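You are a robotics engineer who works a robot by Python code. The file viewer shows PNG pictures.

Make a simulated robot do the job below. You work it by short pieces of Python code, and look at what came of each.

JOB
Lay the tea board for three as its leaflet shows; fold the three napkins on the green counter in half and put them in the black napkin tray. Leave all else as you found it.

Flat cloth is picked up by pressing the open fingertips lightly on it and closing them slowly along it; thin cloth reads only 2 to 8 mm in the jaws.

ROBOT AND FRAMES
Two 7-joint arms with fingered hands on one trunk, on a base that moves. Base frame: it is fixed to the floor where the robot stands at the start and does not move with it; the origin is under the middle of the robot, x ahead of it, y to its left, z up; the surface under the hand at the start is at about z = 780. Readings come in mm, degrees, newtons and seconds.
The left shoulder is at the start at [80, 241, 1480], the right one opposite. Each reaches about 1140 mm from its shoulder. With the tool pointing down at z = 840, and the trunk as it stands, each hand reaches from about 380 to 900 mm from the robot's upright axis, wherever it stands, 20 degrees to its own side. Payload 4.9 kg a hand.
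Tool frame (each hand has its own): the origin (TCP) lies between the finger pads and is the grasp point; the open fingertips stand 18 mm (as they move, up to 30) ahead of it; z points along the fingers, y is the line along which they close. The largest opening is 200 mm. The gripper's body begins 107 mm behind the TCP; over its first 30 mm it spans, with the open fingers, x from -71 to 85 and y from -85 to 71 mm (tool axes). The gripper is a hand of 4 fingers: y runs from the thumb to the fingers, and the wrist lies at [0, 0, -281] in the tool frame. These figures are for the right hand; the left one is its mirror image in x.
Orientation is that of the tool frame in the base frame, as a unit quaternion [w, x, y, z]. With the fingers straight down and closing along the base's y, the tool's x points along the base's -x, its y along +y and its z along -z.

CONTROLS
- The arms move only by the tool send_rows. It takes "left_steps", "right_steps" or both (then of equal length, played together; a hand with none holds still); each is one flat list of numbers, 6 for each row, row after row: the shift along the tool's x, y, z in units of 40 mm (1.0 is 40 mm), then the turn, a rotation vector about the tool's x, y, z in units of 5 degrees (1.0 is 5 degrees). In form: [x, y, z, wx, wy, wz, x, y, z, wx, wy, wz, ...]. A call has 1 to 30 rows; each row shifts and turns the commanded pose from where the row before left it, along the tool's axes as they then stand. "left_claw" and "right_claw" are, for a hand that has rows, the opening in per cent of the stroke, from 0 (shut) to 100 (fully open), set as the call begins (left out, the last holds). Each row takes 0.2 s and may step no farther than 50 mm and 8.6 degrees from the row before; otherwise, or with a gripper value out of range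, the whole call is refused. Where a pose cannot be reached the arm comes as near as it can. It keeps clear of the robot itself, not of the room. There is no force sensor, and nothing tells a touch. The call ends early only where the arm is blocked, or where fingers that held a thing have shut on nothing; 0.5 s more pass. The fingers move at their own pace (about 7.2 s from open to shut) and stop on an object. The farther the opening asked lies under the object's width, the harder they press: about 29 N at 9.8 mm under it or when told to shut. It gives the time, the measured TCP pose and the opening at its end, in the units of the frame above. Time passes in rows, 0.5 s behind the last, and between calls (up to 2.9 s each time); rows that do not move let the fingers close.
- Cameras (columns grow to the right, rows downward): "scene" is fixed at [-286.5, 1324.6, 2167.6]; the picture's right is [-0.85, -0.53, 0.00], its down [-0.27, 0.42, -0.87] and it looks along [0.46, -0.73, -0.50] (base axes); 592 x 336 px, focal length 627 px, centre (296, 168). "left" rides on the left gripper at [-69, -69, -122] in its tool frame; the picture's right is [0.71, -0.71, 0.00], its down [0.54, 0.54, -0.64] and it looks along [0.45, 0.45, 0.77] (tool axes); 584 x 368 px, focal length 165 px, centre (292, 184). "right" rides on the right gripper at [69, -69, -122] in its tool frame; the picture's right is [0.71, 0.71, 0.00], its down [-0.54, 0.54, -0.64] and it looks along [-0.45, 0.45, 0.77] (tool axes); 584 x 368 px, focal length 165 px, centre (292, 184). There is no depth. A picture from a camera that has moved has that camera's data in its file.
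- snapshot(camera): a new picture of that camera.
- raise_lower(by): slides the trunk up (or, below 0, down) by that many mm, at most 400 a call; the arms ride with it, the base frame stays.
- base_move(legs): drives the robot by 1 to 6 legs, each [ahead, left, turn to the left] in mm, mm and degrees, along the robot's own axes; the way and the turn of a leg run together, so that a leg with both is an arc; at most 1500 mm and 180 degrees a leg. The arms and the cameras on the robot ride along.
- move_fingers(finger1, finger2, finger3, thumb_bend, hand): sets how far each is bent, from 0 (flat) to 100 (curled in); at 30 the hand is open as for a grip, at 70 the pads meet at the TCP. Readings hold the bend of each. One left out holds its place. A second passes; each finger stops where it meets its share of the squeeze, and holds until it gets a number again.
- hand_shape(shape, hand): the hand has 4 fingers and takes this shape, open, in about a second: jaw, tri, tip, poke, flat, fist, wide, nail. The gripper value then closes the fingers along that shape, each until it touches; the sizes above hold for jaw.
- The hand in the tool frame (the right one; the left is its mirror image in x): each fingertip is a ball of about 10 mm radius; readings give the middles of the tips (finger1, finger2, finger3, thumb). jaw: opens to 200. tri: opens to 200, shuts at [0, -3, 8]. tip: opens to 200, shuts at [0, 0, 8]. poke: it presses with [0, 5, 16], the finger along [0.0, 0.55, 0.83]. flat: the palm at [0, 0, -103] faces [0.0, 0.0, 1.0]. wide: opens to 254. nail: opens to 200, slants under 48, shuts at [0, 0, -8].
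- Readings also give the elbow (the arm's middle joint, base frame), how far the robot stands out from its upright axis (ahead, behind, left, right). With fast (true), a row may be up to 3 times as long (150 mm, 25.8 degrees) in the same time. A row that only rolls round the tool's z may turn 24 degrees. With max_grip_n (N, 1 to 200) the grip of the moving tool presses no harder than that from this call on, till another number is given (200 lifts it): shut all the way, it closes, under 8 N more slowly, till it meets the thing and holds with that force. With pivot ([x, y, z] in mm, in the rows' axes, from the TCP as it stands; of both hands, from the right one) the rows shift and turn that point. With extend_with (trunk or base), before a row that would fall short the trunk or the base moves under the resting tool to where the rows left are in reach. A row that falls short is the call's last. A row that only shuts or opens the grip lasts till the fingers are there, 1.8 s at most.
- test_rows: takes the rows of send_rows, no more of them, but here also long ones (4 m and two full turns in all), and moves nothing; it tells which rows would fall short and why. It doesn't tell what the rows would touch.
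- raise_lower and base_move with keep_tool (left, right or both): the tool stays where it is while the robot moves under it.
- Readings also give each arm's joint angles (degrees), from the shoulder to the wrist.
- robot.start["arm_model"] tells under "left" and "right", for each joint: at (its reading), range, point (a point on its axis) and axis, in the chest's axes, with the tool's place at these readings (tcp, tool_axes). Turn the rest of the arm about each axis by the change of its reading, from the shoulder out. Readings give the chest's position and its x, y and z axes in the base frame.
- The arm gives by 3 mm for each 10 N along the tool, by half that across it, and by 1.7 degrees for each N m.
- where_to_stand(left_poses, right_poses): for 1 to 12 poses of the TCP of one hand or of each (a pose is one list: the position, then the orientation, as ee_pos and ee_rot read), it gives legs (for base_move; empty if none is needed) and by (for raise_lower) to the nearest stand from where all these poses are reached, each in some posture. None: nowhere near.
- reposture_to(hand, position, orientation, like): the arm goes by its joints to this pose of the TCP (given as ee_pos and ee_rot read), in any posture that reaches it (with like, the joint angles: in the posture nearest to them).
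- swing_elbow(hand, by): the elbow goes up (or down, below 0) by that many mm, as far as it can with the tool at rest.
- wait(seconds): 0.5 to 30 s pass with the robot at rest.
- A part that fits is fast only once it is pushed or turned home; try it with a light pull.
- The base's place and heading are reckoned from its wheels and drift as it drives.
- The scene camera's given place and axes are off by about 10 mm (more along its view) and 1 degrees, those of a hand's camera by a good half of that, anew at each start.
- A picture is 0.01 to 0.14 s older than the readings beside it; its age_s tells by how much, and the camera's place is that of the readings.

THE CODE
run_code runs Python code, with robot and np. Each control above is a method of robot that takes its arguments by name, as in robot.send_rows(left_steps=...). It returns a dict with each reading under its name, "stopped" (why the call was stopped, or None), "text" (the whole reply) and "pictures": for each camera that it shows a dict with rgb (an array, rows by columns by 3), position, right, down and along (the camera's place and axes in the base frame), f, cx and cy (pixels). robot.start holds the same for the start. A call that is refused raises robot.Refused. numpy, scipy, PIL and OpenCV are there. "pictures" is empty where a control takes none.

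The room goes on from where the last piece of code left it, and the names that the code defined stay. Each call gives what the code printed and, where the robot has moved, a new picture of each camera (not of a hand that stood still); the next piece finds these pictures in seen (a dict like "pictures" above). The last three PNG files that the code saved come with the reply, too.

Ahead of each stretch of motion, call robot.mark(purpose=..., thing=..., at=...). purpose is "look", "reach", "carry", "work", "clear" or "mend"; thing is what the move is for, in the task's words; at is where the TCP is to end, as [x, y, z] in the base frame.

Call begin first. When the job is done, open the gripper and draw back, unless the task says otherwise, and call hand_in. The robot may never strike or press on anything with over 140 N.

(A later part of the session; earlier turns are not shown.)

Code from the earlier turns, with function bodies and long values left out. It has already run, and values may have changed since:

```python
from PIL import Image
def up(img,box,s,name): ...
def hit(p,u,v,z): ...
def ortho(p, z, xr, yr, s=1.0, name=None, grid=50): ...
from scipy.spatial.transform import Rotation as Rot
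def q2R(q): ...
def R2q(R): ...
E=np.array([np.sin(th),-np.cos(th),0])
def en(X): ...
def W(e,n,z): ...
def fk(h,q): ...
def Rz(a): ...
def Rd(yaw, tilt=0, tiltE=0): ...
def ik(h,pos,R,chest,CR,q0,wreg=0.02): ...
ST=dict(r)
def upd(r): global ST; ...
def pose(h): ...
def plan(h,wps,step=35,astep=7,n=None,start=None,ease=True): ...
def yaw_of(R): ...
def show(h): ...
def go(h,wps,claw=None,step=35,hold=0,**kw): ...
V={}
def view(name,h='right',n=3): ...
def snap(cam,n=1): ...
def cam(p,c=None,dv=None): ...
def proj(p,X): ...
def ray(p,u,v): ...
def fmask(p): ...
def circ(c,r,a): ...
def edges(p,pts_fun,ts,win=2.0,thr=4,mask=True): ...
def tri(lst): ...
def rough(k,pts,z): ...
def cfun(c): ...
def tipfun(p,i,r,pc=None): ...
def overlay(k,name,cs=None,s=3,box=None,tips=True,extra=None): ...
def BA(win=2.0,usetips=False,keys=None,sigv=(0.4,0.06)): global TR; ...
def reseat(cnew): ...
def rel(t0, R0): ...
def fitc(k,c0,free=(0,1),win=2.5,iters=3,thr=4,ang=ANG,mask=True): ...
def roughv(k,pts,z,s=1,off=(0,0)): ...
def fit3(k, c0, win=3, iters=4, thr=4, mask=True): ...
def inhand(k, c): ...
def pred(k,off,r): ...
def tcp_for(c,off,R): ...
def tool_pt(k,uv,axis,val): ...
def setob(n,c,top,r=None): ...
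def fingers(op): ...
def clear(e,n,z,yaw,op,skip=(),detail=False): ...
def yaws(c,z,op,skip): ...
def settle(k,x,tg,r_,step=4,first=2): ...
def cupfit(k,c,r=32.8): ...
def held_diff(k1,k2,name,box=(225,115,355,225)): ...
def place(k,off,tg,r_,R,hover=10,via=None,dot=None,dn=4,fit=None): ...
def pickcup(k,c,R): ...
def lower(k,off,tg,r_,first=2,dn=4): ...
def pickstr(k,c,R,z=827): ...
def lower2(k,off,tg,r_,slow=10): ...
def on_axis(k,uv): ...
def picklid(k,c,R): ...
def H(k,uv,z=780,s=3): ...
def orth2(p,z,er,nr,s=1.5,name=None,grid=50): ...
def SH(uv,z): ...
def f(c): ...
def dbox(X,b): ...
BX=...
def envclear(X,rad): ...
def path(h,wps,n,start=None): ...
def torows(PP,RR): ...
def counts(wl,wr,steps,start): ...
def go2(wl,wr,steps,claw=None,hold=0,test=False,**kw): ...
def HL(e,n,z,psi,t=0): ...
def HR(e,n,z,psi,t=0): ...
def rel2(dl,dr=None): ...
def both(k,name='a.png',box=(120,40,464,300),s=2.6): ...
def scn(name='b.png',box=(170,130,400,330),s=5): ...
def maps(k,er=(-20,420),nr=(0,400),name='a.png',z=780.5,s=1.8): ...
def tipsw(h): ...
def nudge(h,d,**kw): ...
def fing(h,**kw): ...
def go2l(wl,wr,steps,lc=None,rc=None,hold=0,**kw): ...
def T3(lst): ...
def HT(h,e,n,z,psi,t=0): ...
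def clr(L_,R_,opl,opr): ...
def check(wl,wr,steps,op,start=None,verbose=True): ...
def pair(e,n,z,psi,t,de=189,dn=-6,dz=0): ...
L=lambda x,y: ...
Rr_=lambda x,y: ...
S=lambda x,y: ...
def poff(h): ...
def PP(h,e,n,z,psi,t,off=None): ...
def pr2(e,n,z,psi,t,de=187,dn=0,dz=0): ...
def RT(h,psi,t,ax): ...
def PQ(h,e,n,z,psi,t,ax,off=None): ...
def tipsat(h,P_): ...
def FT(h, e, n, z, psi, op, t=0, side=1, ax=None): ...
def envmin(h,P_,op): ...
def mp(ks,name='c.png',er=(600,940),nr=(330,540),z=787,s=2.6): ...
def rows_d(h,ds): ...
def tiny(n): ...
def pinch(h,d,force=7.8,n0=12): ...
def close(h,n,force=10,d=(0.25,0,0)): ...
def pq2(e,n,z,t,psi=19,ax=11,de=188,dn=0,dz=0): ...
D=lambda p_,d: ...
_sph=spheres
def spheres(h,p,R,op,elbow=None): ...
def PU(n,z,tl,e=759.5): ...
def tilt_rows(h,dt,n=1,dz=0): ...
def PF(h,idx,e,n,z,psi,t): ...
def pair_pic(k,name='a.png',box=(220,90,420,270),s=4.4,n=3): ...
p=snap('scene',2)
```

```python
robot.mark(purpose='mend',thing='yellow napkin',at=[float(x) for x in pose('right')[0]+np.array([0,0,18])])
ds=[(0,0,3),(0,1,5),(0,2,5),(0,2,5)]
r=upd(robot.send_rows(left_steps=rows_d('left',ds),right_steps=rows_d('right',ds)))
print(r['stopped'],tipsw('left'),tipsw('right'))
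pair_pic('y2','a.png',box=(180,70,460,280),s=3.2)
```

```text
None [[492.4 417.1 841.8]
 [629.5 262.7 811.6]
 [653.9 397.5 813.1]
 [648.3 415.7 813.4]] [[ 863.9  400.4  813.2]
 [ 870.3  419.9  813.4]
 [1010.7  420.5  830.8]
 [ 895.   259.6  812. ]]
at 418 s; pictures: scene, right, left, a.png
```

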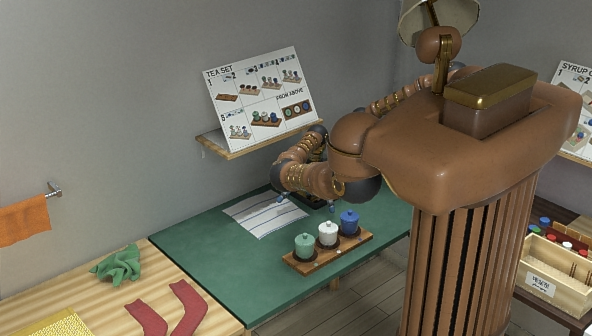

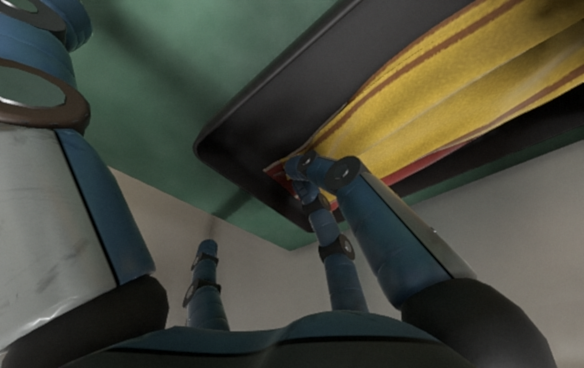

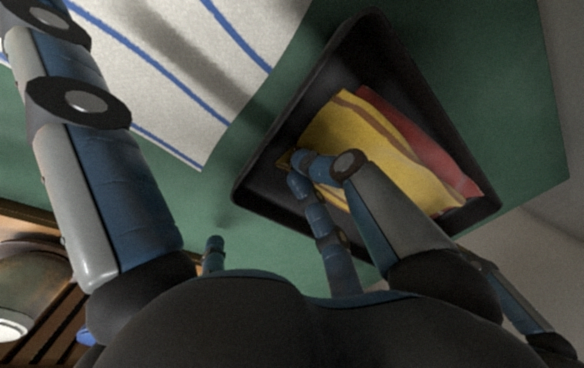

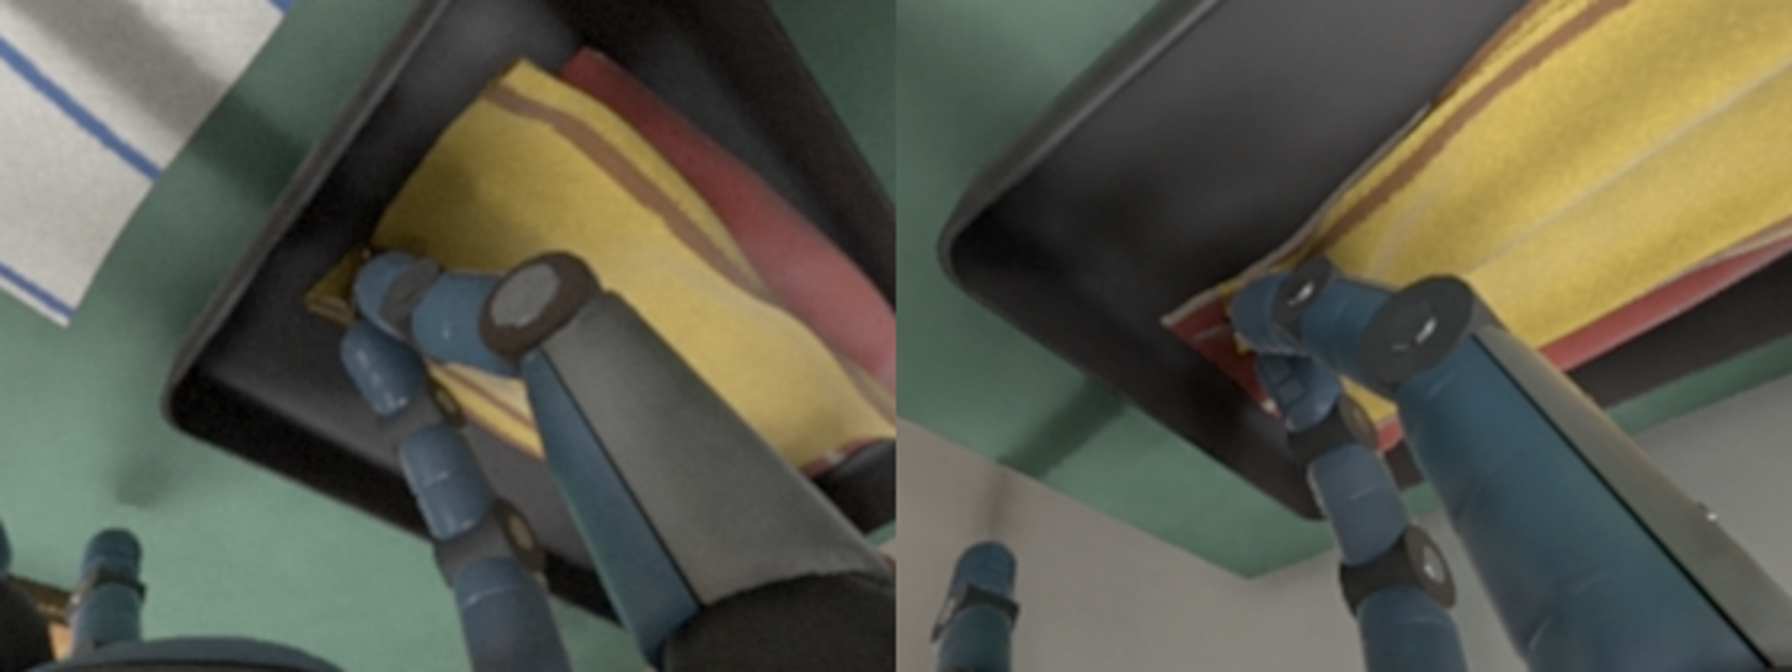

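```python
def zz(keys,name,box,s,g=0.65):
    x0,y0,x1,y1=box
    im=np.concatenate([V[k]['rgb'][y0:y1,x0:x1] for k in keys],1); im=(255*(im/255.)**g).astype(np.uint8)
    Image.fromarray(im).resize((int(im.shape[1]*s),int(im.shape[0]*s)),Image.BICUBIC).save(name)
zz(['y1R','y2R'],'a.png',(250,110,390,230),6.5)
zz(['y1L','y2L'],'b.png',(255,110,395,230),6.5)
```

```text
at 418 s; pictures: a.png, b.png
```

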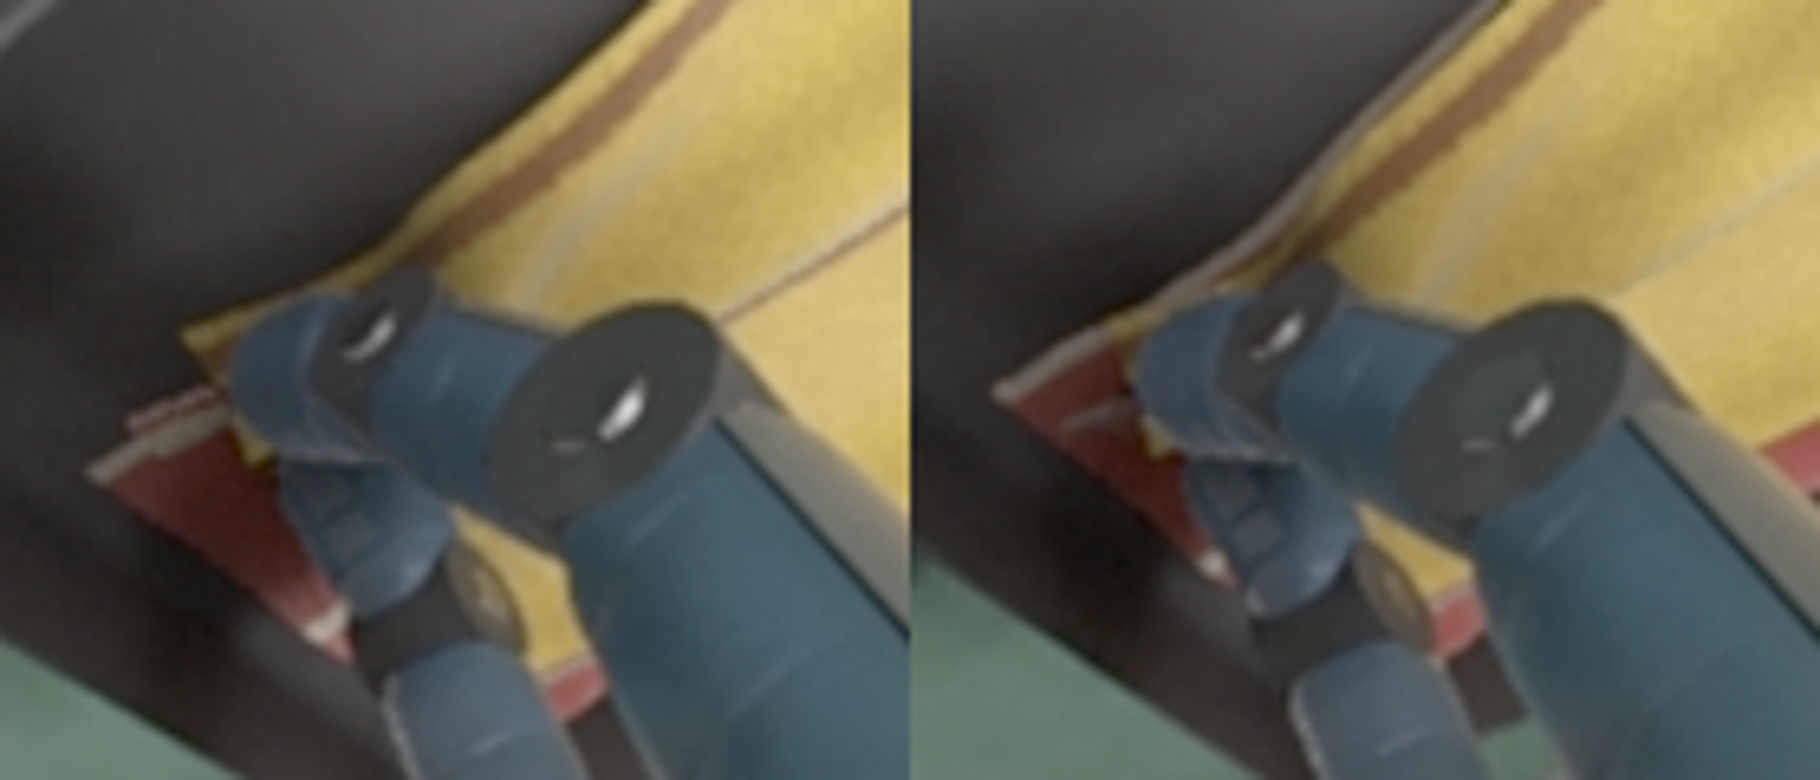

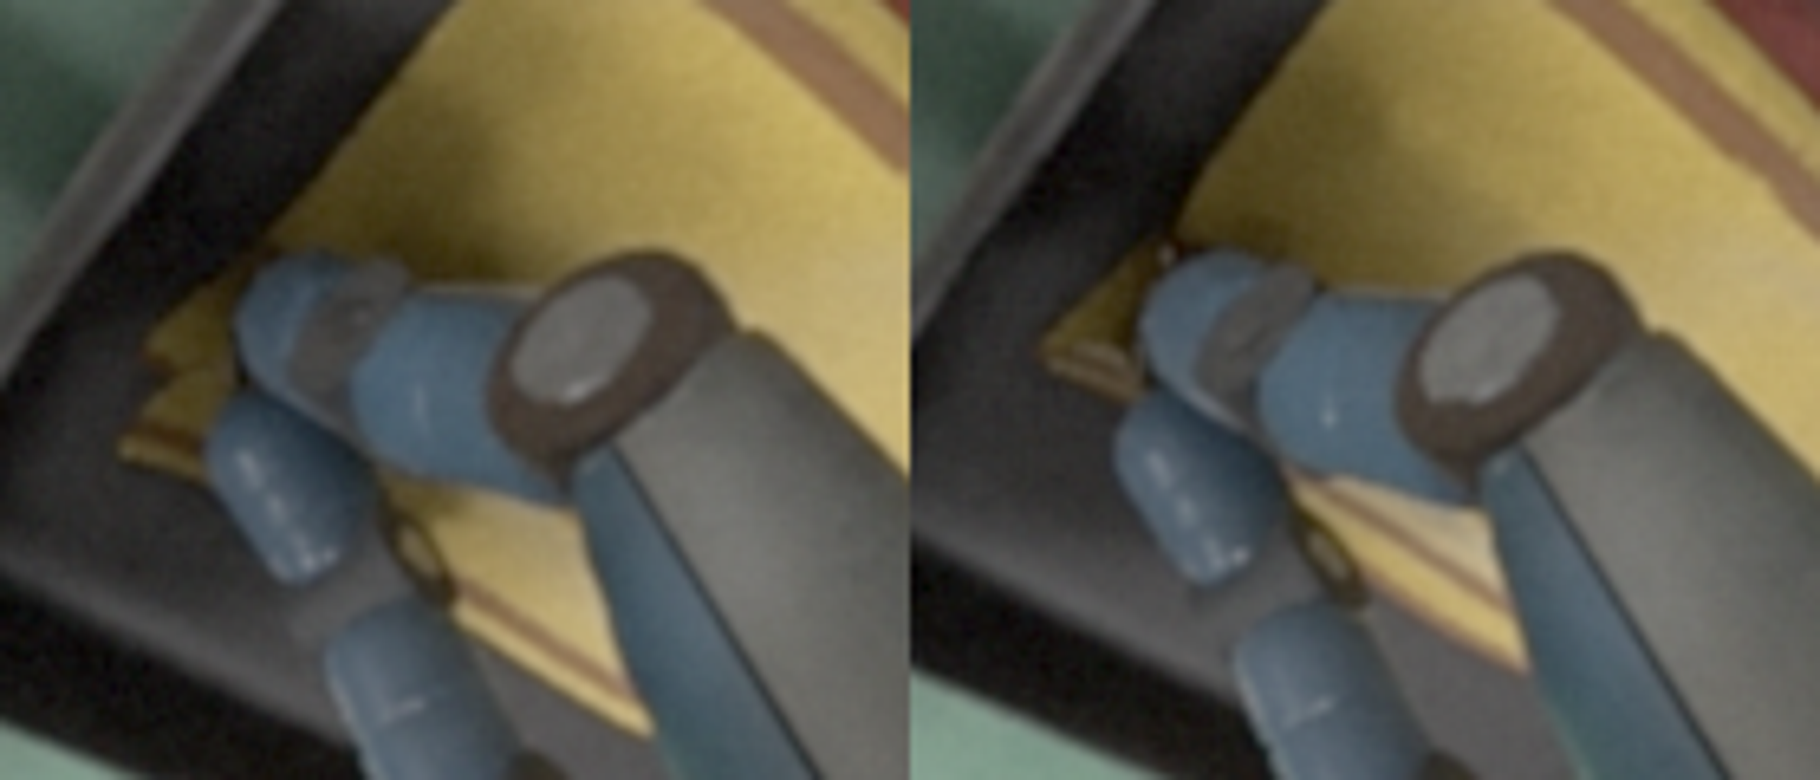

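```python
mp(['y2L','y2R'],'c.png',er=(600,940),nr=(330,540),z=791,s=2.6)
print(ST['left_fingertips'],ST['right_fingertips'])
```

```text
[[-154.1, 0.1, -21.5], [0.5, 139.8, -10.1], [8.6, 4.1, 7.0], [0.8, -13.2, 9.1]] [[8.2, 0.5, 7.4], [-1.2, 18.5, 10.0], [-140.0, -0.4, -10.0], [-0.2, -142.1, -12.7]]
at 418 s; pictures: c.png
```

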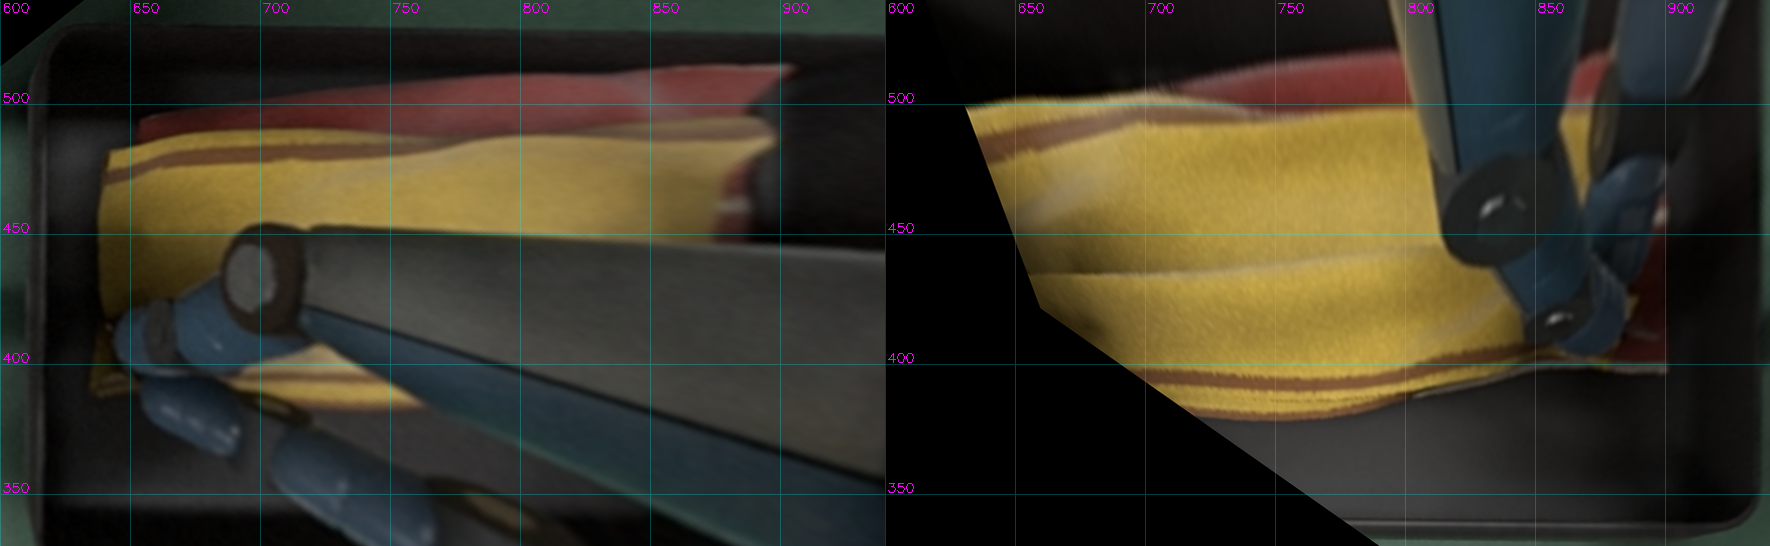

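```python
R0={h:pose(h)[1].copy() for h in('left','right')}
OFF={'left':(np.array(ST['left_fingertips'][2])+np.array(ST['left_fingertips'][3]))/2,'right':(np.array(ST['right_fingertips'][0])+np.array(ST['right_fingertips'][1]))/2}
def PY(h,e,n,z,t):
    R=Rot.from_rotvec(E*np.radians(t-8)).as_matrix()@R0[h]
    return (W(e,n,z)-R@OFF[h],R)
wl=[PY('left',651,430,848,15),PY('left',651,462,876,25),PY('left',651,492,886,32)]
wr=[PY('right',867,436,848,15),PY('right',867,472,876,25),PY('right',867,504,886,32)]
for a,b in zip(wl,wr): print(np.round(tipsat('left',a)).tolist(),np.round(tipsat('right',b)).tolist())
T=check(wl,wr,[14,14,14],20)
print(go2(wl,wr,[14,14,14],test=True)[:400])
print(BX)
```

```text
[[492.0, 437.0, 878.0], [629.0, 287.0, 829.0], [654.0, 421.0, 847.0], [648.0, 439.0, 849.0]] [[864.0, 426.0, 847.0], [870.0, 446.0, 849.0], [1011.0, 444.0, 867.0], [895.0, 287.0, 828.0]]
[[492.0, 464.0, 906.0], [629.0, 325.0, 832.0], [654.0, 453.0, 873.0], [648.0, 471.0, 879.0]] [[864.0, 463.0, 873.0], [870.0, 481.0, 879.0], [1011.0, 477.0, 896.0], [895.0, 328.0, 831.0]]
[[492.0, 490.0, 916.0], [629.0, 361.0, 826.0], [654.0, 484.0, 882.0], [648.0, 500.0, 890.0]] [[864.0, 495.0, 882.0], [870.0, 513.0, 890.0], [1011.0, 506.0, 906.0], [895.0, 367.0, 824.0]]
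rows [3, 4, 3] {('left', 'shelf'): (5.4, 10), ('left', 'trN'): (13.3, 0), ('left', 'trL'): (14.2, 0), ('right', 'trN'): (11.9, 0)} hands [-24, -25, -26, -27, -27, -28, -28, -28, -28, -28, -29] {'left': [-6.0, 66.0, -83.0, 64.0, 35.0, -75.0, -113.0], 'right': [59.0, 90.0, -120.0, 90.0, 62.0, -34.0, 42.0]}
every row is in reach
left fingertips at the last pose, as now bent (base frame): [[939.0, -428.0, 916.0], [776.0, -522.0, 826.0], [887.0, -582.0, 881.0], [905.0, -579.0, 889.0]]
right fingertips at the last pose, as now bent (base frame): [[837.0, -786.0, 882.0], [853.0, -797.0, 890.0], [807.0, -929.0, 907.0], [707.0, -778.0, 823.0]]
{'shelf': (265, 745, 414, 640, 1090, 1400), 'brL': (285, 305, 520, 640, 1010, 1095), 'brR': (700, 725, 520, 640, 1010, 1095), 'board': (303, 644, 58, 186, 700, 798), 'trN': (611, 921, 336, 343, 700, 809), 'trF': (611, 921, 519, 527, 700, 809), 'trL': (611, 618, 336, 527, 700, 809), 'trR': (913, 921, 336, 527, 700, 809), 'wall': (-500, 1500, 622, 700, 700, 2000), 'sock': (-160, -10, 50, 335, 700, 792)}
at 418 s; pictures: scene
```

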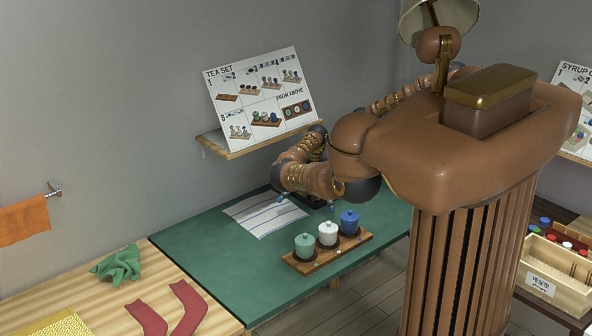

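```python
wl=[PY('left',651,430,848,15),PY('left',651,460,876,25),PY('left',651,484,886,32)]
wr=[PY('right',867,436,848,15),PY('right',867,470,876,25),PY('right',867,496,886,32)]
T=check(wl,wr,[14,14,14],20)
robot.mark(purpose='mend',thing='yellow napkin',at=[float(x) for x in wr[-1][0]])
go2(wl[:2],wr[:2],[12,12])
both('y3','a.png',box=(140,40,520,330),s=2.4)
```

```text
rows [3, 4, 2] {('left', 'shelf'): (8.2, 0), ('left', 'trN'): (13.3, 0), ('left', 'trL'): (14.2, 0), ('right', 'trN'): (11.9, 0)} hands [-24, -25, -26, -27, -27, -28, -28, -28, -28, -29] {'left': [-6.0, 66.0, -83.0, 65.0, 35.0, -76.0, -112.0], 'right': [60.0, 90.0, -120.0, 92.0, 60.0, -35.0, 43.0]}
left t 420.3 enz [645.7 453.7 881.7] yaw 83.3 zaxis [0.018, 0.415, -0.91] open 143.1 q [-5.0, 65.9, -81.0, 66.2, 41.3, -78.6, -114.8] stopped None
right t 420.3 enz [872.4 459.3 880.5] yaw -81.5 zaxis [-0.017, 0.428, -0.904] open 128.3 q [57.8, 94.0, -122.4, 92.7, 71.4, -37.2, 38.8] stopped None
at 423 s; pictures: scene, right, left, a.png
```

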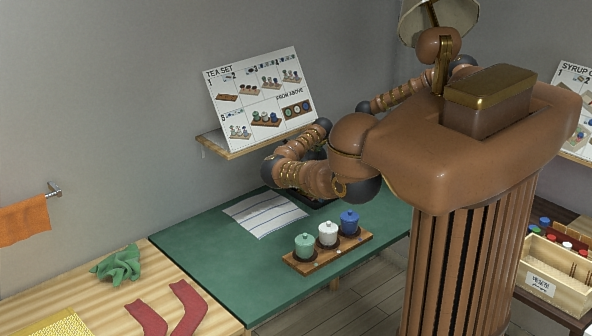

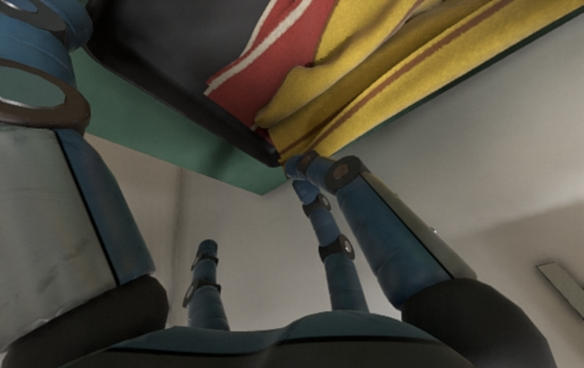

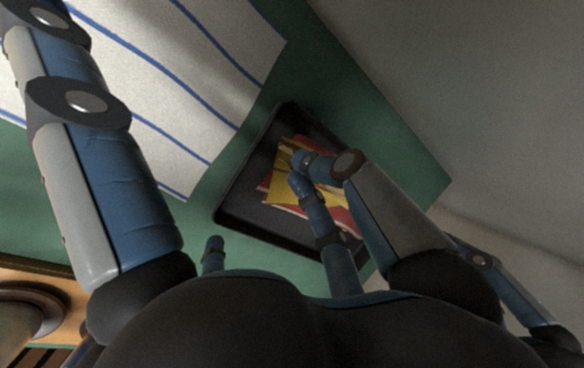

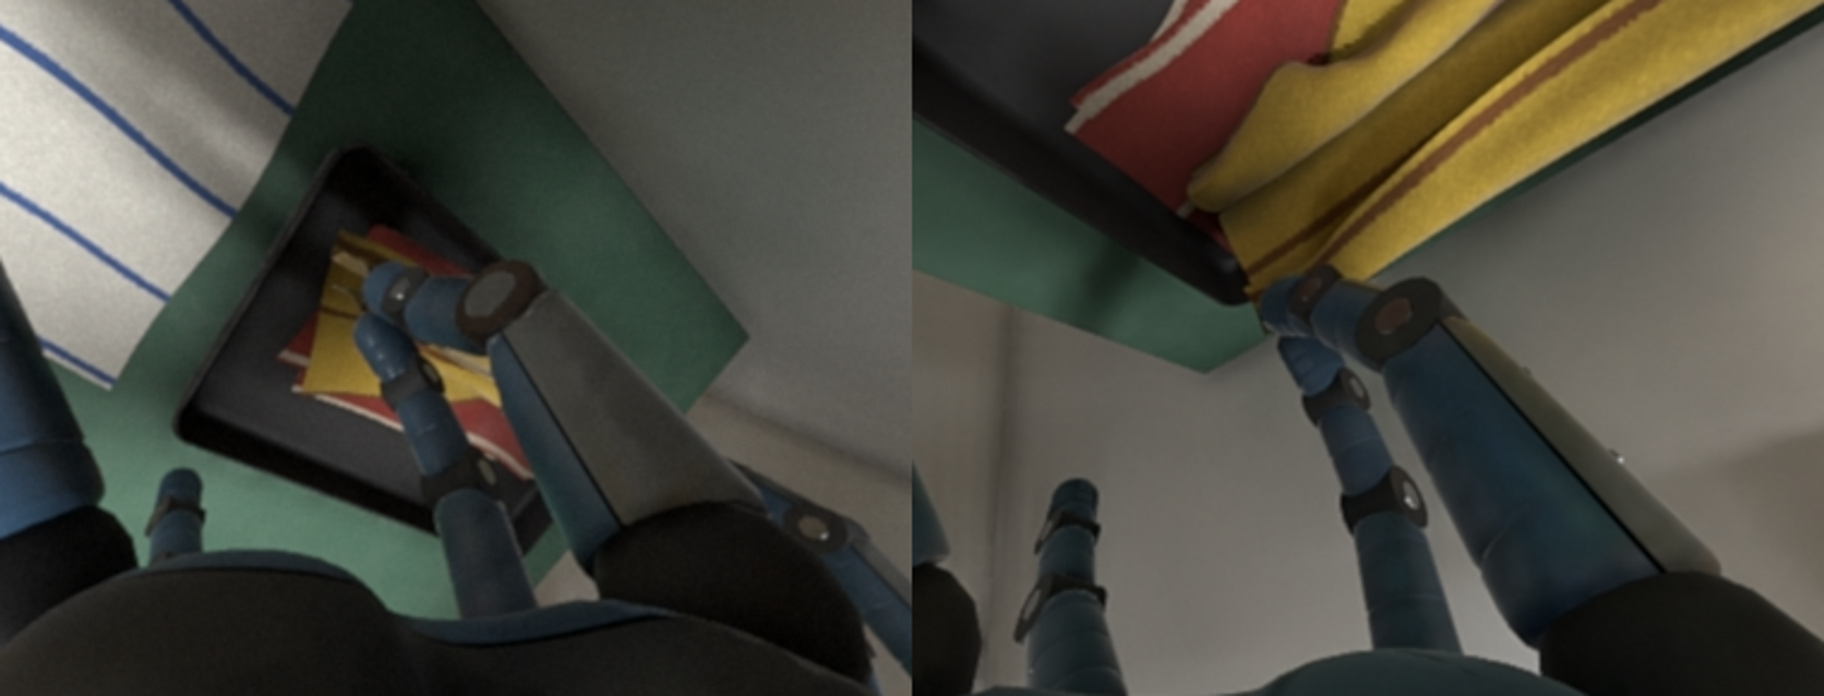

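```python
zz(['y3L'],'a.png',(235,110,385,255),8)
zz(['y3R'],'b.png',(190,0,584,200),4)
mp(['y3L','y3R'],'c.png',er=(600,940),nr=(330,540),z=791,s=2.6)
print(tipsw('left'),tipsw('right'))
for k in('y3L','y3R'): print(en(V[k]['position']))
```

```text
[[492.3 462.7 906.3]
 [629.2 323.3 833. ]
 [655.5 452.5 872.9]
 [648.2 469.3 878.9]] [[ 864.   461.7  873.6]
 [ 870.5  480.2  879.4]
 [1010.9  475.4  896.6]
 [ 894.9  327.2  831.6]]
[ 583.2  472.6 1022.7]
[817.1 335.5 957.3]
at 423 s; pictures: a.png, b.png, c.png
```

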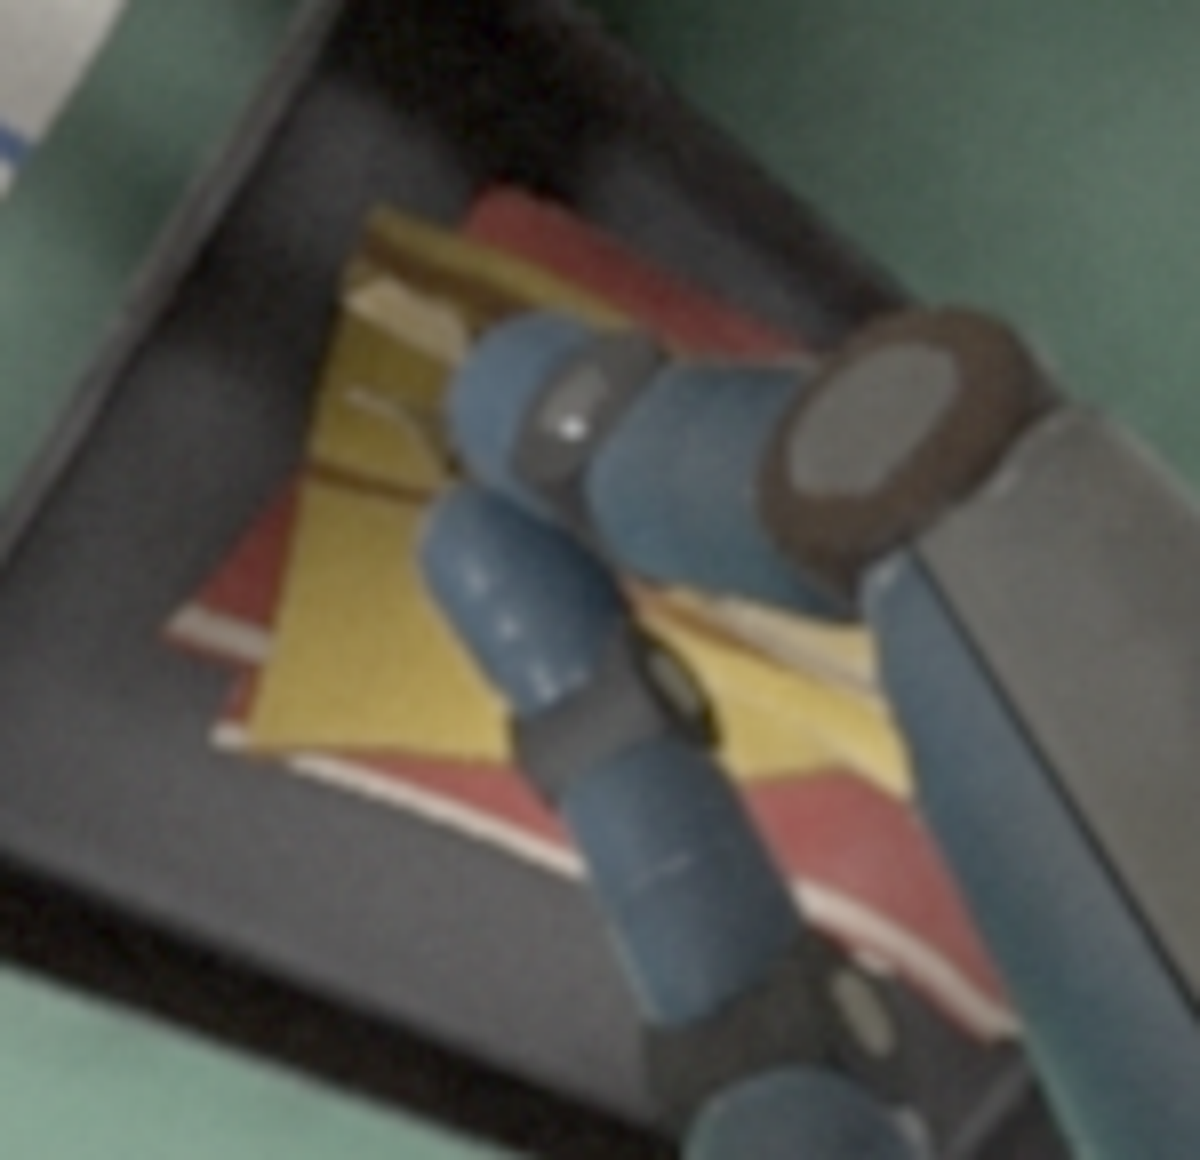

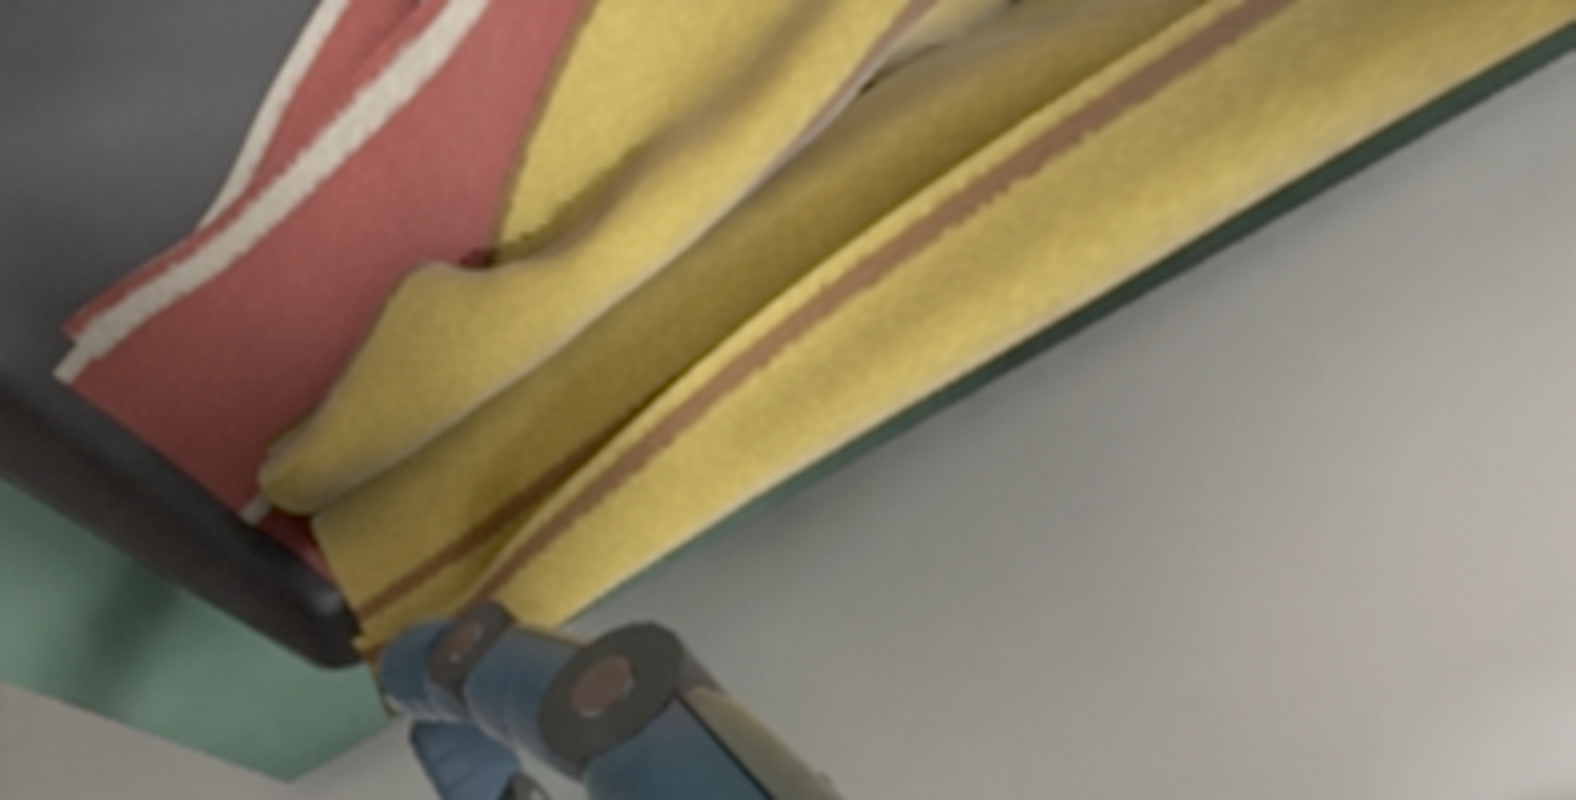

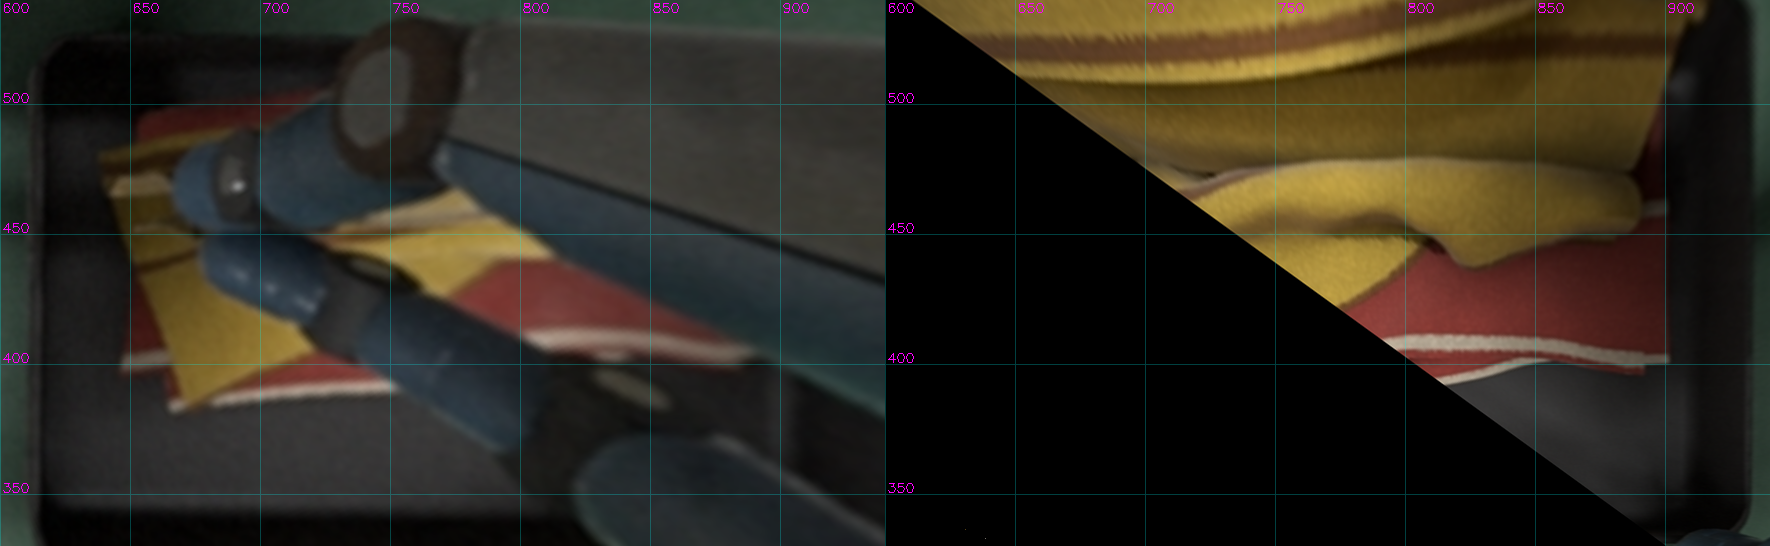

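```python
def PY2(e,n,z,t,dn=0,dz=0,de=216): return PY('left',e,n,z,t),PY('right',e+de,n+dn,z+dz,t)
wp=[PY2(653,440,920,32,6),PY2(656,400,968,36,3),PY2(659,366,1005,38),PY2(659,360,1028,38)]
wl=[w[0] for w in wp]; wr=[w[1] for w in wp]
for a,b in zip(wl,wr): print(np.round(tipsat('left',a)).tolist(),np.round(tipsat('right',b)).tolist())
T=check(wl,wr,[14]*4,0)
print(go2(wl,wr,[14]*4,test=True)[:300])
```

```text
[[494.0, 438.0, 950.0], [631.0, 309.0, 860.0], [657.0, 432.0, 916.0], [650.0, 448.0, 924.0]] [[866.0, 437.0, 916.0], [872.0, 455.0, 924.0], [1013.0, 448.0, 940.0], [897.0, 309.0, 858.0]]
[[497.0, 396.0, 998.0], [634.0, 274.0, 899.0], [660.0, 393.0, 963.0], [653.0, 408.0, 972.0]] [[869.0, 394.0, 963.0], [875.0, 412.0, 973.0], [1016.0, 404.0, 988.0], [900.0, 271.0, 896.0]]
[[500.0, 361.0, 1035.0], [637.0, 242.0, 932.0], [663.0, 359.0, 1000.0], [656.0, 374.0, 1010.0]] [[872.0, 358.0, 1000.0], [878.0, 374.0, 1010.0], [1019.0, 366.0, 1025.0], [903.0, 236.0, 929.0]]
[[500.0, 355.0, 1058.0], [637.0, 236.0, 955.0], [663.0, 353.0, 1023.0], [656.0, 368.0, 1033.0]] [[872.0, 352.0, 1023.0], [878.0, 368.0, 1033.0], [1019.0, 360.0, 1048.0], [903.0, 230.0, 952.0]]
rows [4, 5, 4, 2] {('left', 'shelf'): (-13.9, 6)} hands [-28, -28, -28, -27, -26, -25, -25, -24, -24, -23, -23, -22, -21, -21, -21, -21] {'left': [-1.0, 70.0, -83.0, 96.0, 33.0, -99.0, -99.0], 'right': [81.0, 102.0, -112.0, 123.0, 50.0, -40.0, 55.0]}
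every row is in reach
left fingertips at the last pose, as now bent (base frame): [[806.0, -396.0, 1058.0], [654.0, -494.0, 954.0], [758.0, -552.0, 1022.0], [775.0, -549.0, 1032.0]]
right fingertips at the last pose, as now bent (base frame): [[697.0, -752.0, 1022.0], [711.0, -761.0, 1032.0], [664.0
at 427 s; pictures: scene
```

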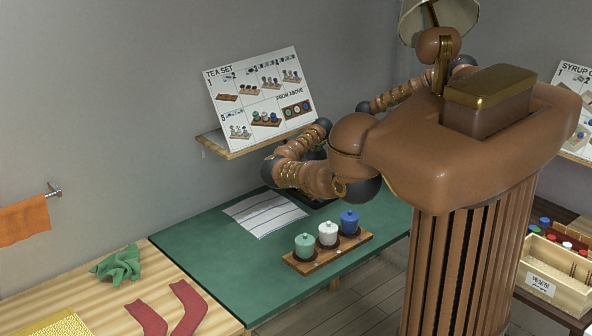

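```python
def shelfclr(n,z,t,e=659):
    p,R=PY('left',e,n,z,t); X,rad=_sph('left',p,R,0,None); return np.min(dbox(X,BX['shelf'])-rad)
for t in(25,32,38,44,50,56):
    row=[]
    for z in(880,900,920,940,960,980,1000,1020,1035):
        ns=[n for n in range(300,560,2) if shelfclr(n,z,t)>=10]
        k=300
        for n in range(300,560,2):
            if shelfclr(n,z,t)<10: break
            k=n
        row.append(k)
    print(t,row,'near dz',round(tipsat('left',PY('left',659,400,900,t))[1][2]-900),'dn',round(tipsat('left',PY('left',659,400,900,t))[1][1]-400))
```

```text
25 [460, 428, 386, 374, 374, 372, 362, 360, 360] near dz -44 dn -137
32 [490, 478, 404, 392, 392, 382, 372, 370, 370] near dz -60 dn -131
38 [518, 502, 422, 408, 408, 392, 380, 380, 380] near dz -73 dn -124
44 [552, 534, 444, 424, 422, 402, 388, 388, 386] near dz -86 dn -115
50 [558, 558, 542, 440, 438, 414, 398, 394, 392] near dz -97 dn -106
56 [558, 558, 558, 458, 452, 426, 408, 402, 396] near dz -108 dn -95
at 427 s; pictures: none, as the robot has not moved
```

```python
wp=[PY2(652,456,900,37,8),PY2(654,432,932,47,5),PY2(656,412,968,48,2),PY2(659,380,1003,46),PY2(659,374,1026,45)]
wl=[w[0] for w in wp]; wr=[w[1] for w in wp]
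T=check(wl,wr,[14]*5,0)
print(go2(wl,wr,[14]*5,test=True)[:300])
print([ (j['range']) for j in robot.start['arm_model']['left']['joints']] if 'joints' in robot.start['arm_model']['left'] else robot.start['arm_model']['left'])
```

```text
rows [2, 3, 4, 4, 2] {('left', 'shelf'): (9.8, 4)} hands [-28, -28, -27, -26, -25, -24, -24, -23, -23, -22, -22, -22, -21, -21, -21, -21] {'left': [-1.0, 69.0, -85.0, 97.0, 25.0, -98.0, -98.0], 'right': [84.0, 93.0, -110.0, 123.0, 39.0, -42.0, 56.0]}
every row is in reach
left fingertips at the last pose, as now bent (base frame): [[816.0, -399.0, 1055.0], [677.0, -501.0, 938.0], [772.0, -556.0, 1020.0], [788.0, -553.0, 1031.0]]
right fingertips at the last pose, as now bent (base frame): [[711.0, -756.0, 1019.0], [724.0, -765.0, 1031.0], [674.0
{'at': [-79.93, 45.61, 87.08, 98.78, -45.98, -98.11, 75.65], 'range': [[-107.0, 107.0], [-66.0, 124.0], [-147.0, 147.0], [2.0, 147.0], [-164.0, 164.0], [-115.0, 115.0], [-172.0, 172.0]], 'point': [[75.4, 246.7, 109.8], [75.7, 246.3, -0.5], [92.7, 151.5, -94.0], [173.5, -63.7, -310.4], [311.5, -59.3, -319.6], [580.6, 9.8, -279.0], [580.9, 9.3, -349.0]], 'axis': [[-0.0029, 0.0036, 1.0], [-0.9846, -0.1749, -0.0022], [-0.127, 0.7061, 0.6966], [0.07, -0.6941, 0.7164], [-0.9584, -0.2459, -0.1447], [0.2475, -0.9689, 0.0071], [-0.0052, 0.006, 1.0]], 'slides': [False, False, False, False, False, False, False], 'tcp': [582.0, 8.1, -559.7], 'tool_axes': [[-1.0, 0.0003, -0.0052], [0.0003, 1.0, -0.006], [0.0052, -0.006, -1.0]]}
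at 429 s; pictures: scene
```

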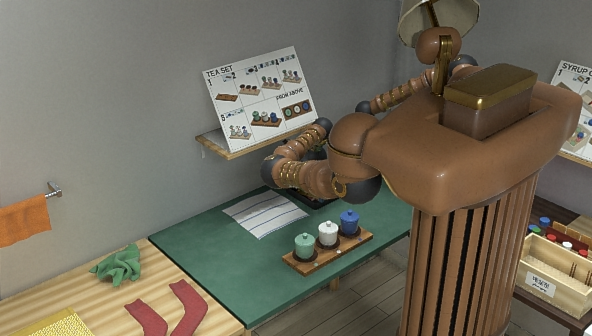

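```python
wp=[PY2(652,450,900,37,8),PY2(654,424,932,47,5),PY2(656,405,968,48,2),PY2(659,376,1003,46),PY2(659,372,1024,45)]
wl=[w[0] for w in wp]; wr=[w[1] for w in wp]
T=check(wl,wr,[13]*5,0)
robot.mark(purpose='mend',thing='yellow napkin',at=[float(x) for x in wr[-1][0]])
go2(wl,wr,[13]*5)
both('y4','a.png',box=(0,0,584,368),s=1.6)
p=snap('scene',3); Image.fromarray(p['rgb'][110:270,220:400]).resize((1080,960),Image.BICUBIC).save('b.png')
```

```text
rows [2, 4, 4, 4, 2] {('left', 'shelf'): (10.7, 0)} hands [-28, -28, -27, -26, -26, -25, -24, -24, -23, -23, -22, -22, -22, -21, -21, -21, -21] {'left': [-1.0, 69.0, -85.0, 97.0, 24.0, -98.0, -98.0], 'right': [84.0, 93.0, -110.0, 124.0, 38.0, -42.0, 56.0]}
left t 432.7 enz [ 654.5  362.9 1026.6] yaw 84.5 zaxis [0.016, 0.706, -0.708] open 143.1 q [-0.4, 69.5, -86.0, 97.9, 24.6, -97.8, -96.9] stopped None
right t 432.7 enz [ 880.5  358.8 1022.7] yaw -82.7 zaxis [-0.022, 0.715, -0.699] open 128.3 q [82.8, 96.0, -112.4, 124.6, 35.4, -40.2, 61.7] stopped None
at 436 s; pictures: scene, right, left, a.png, b.png
```

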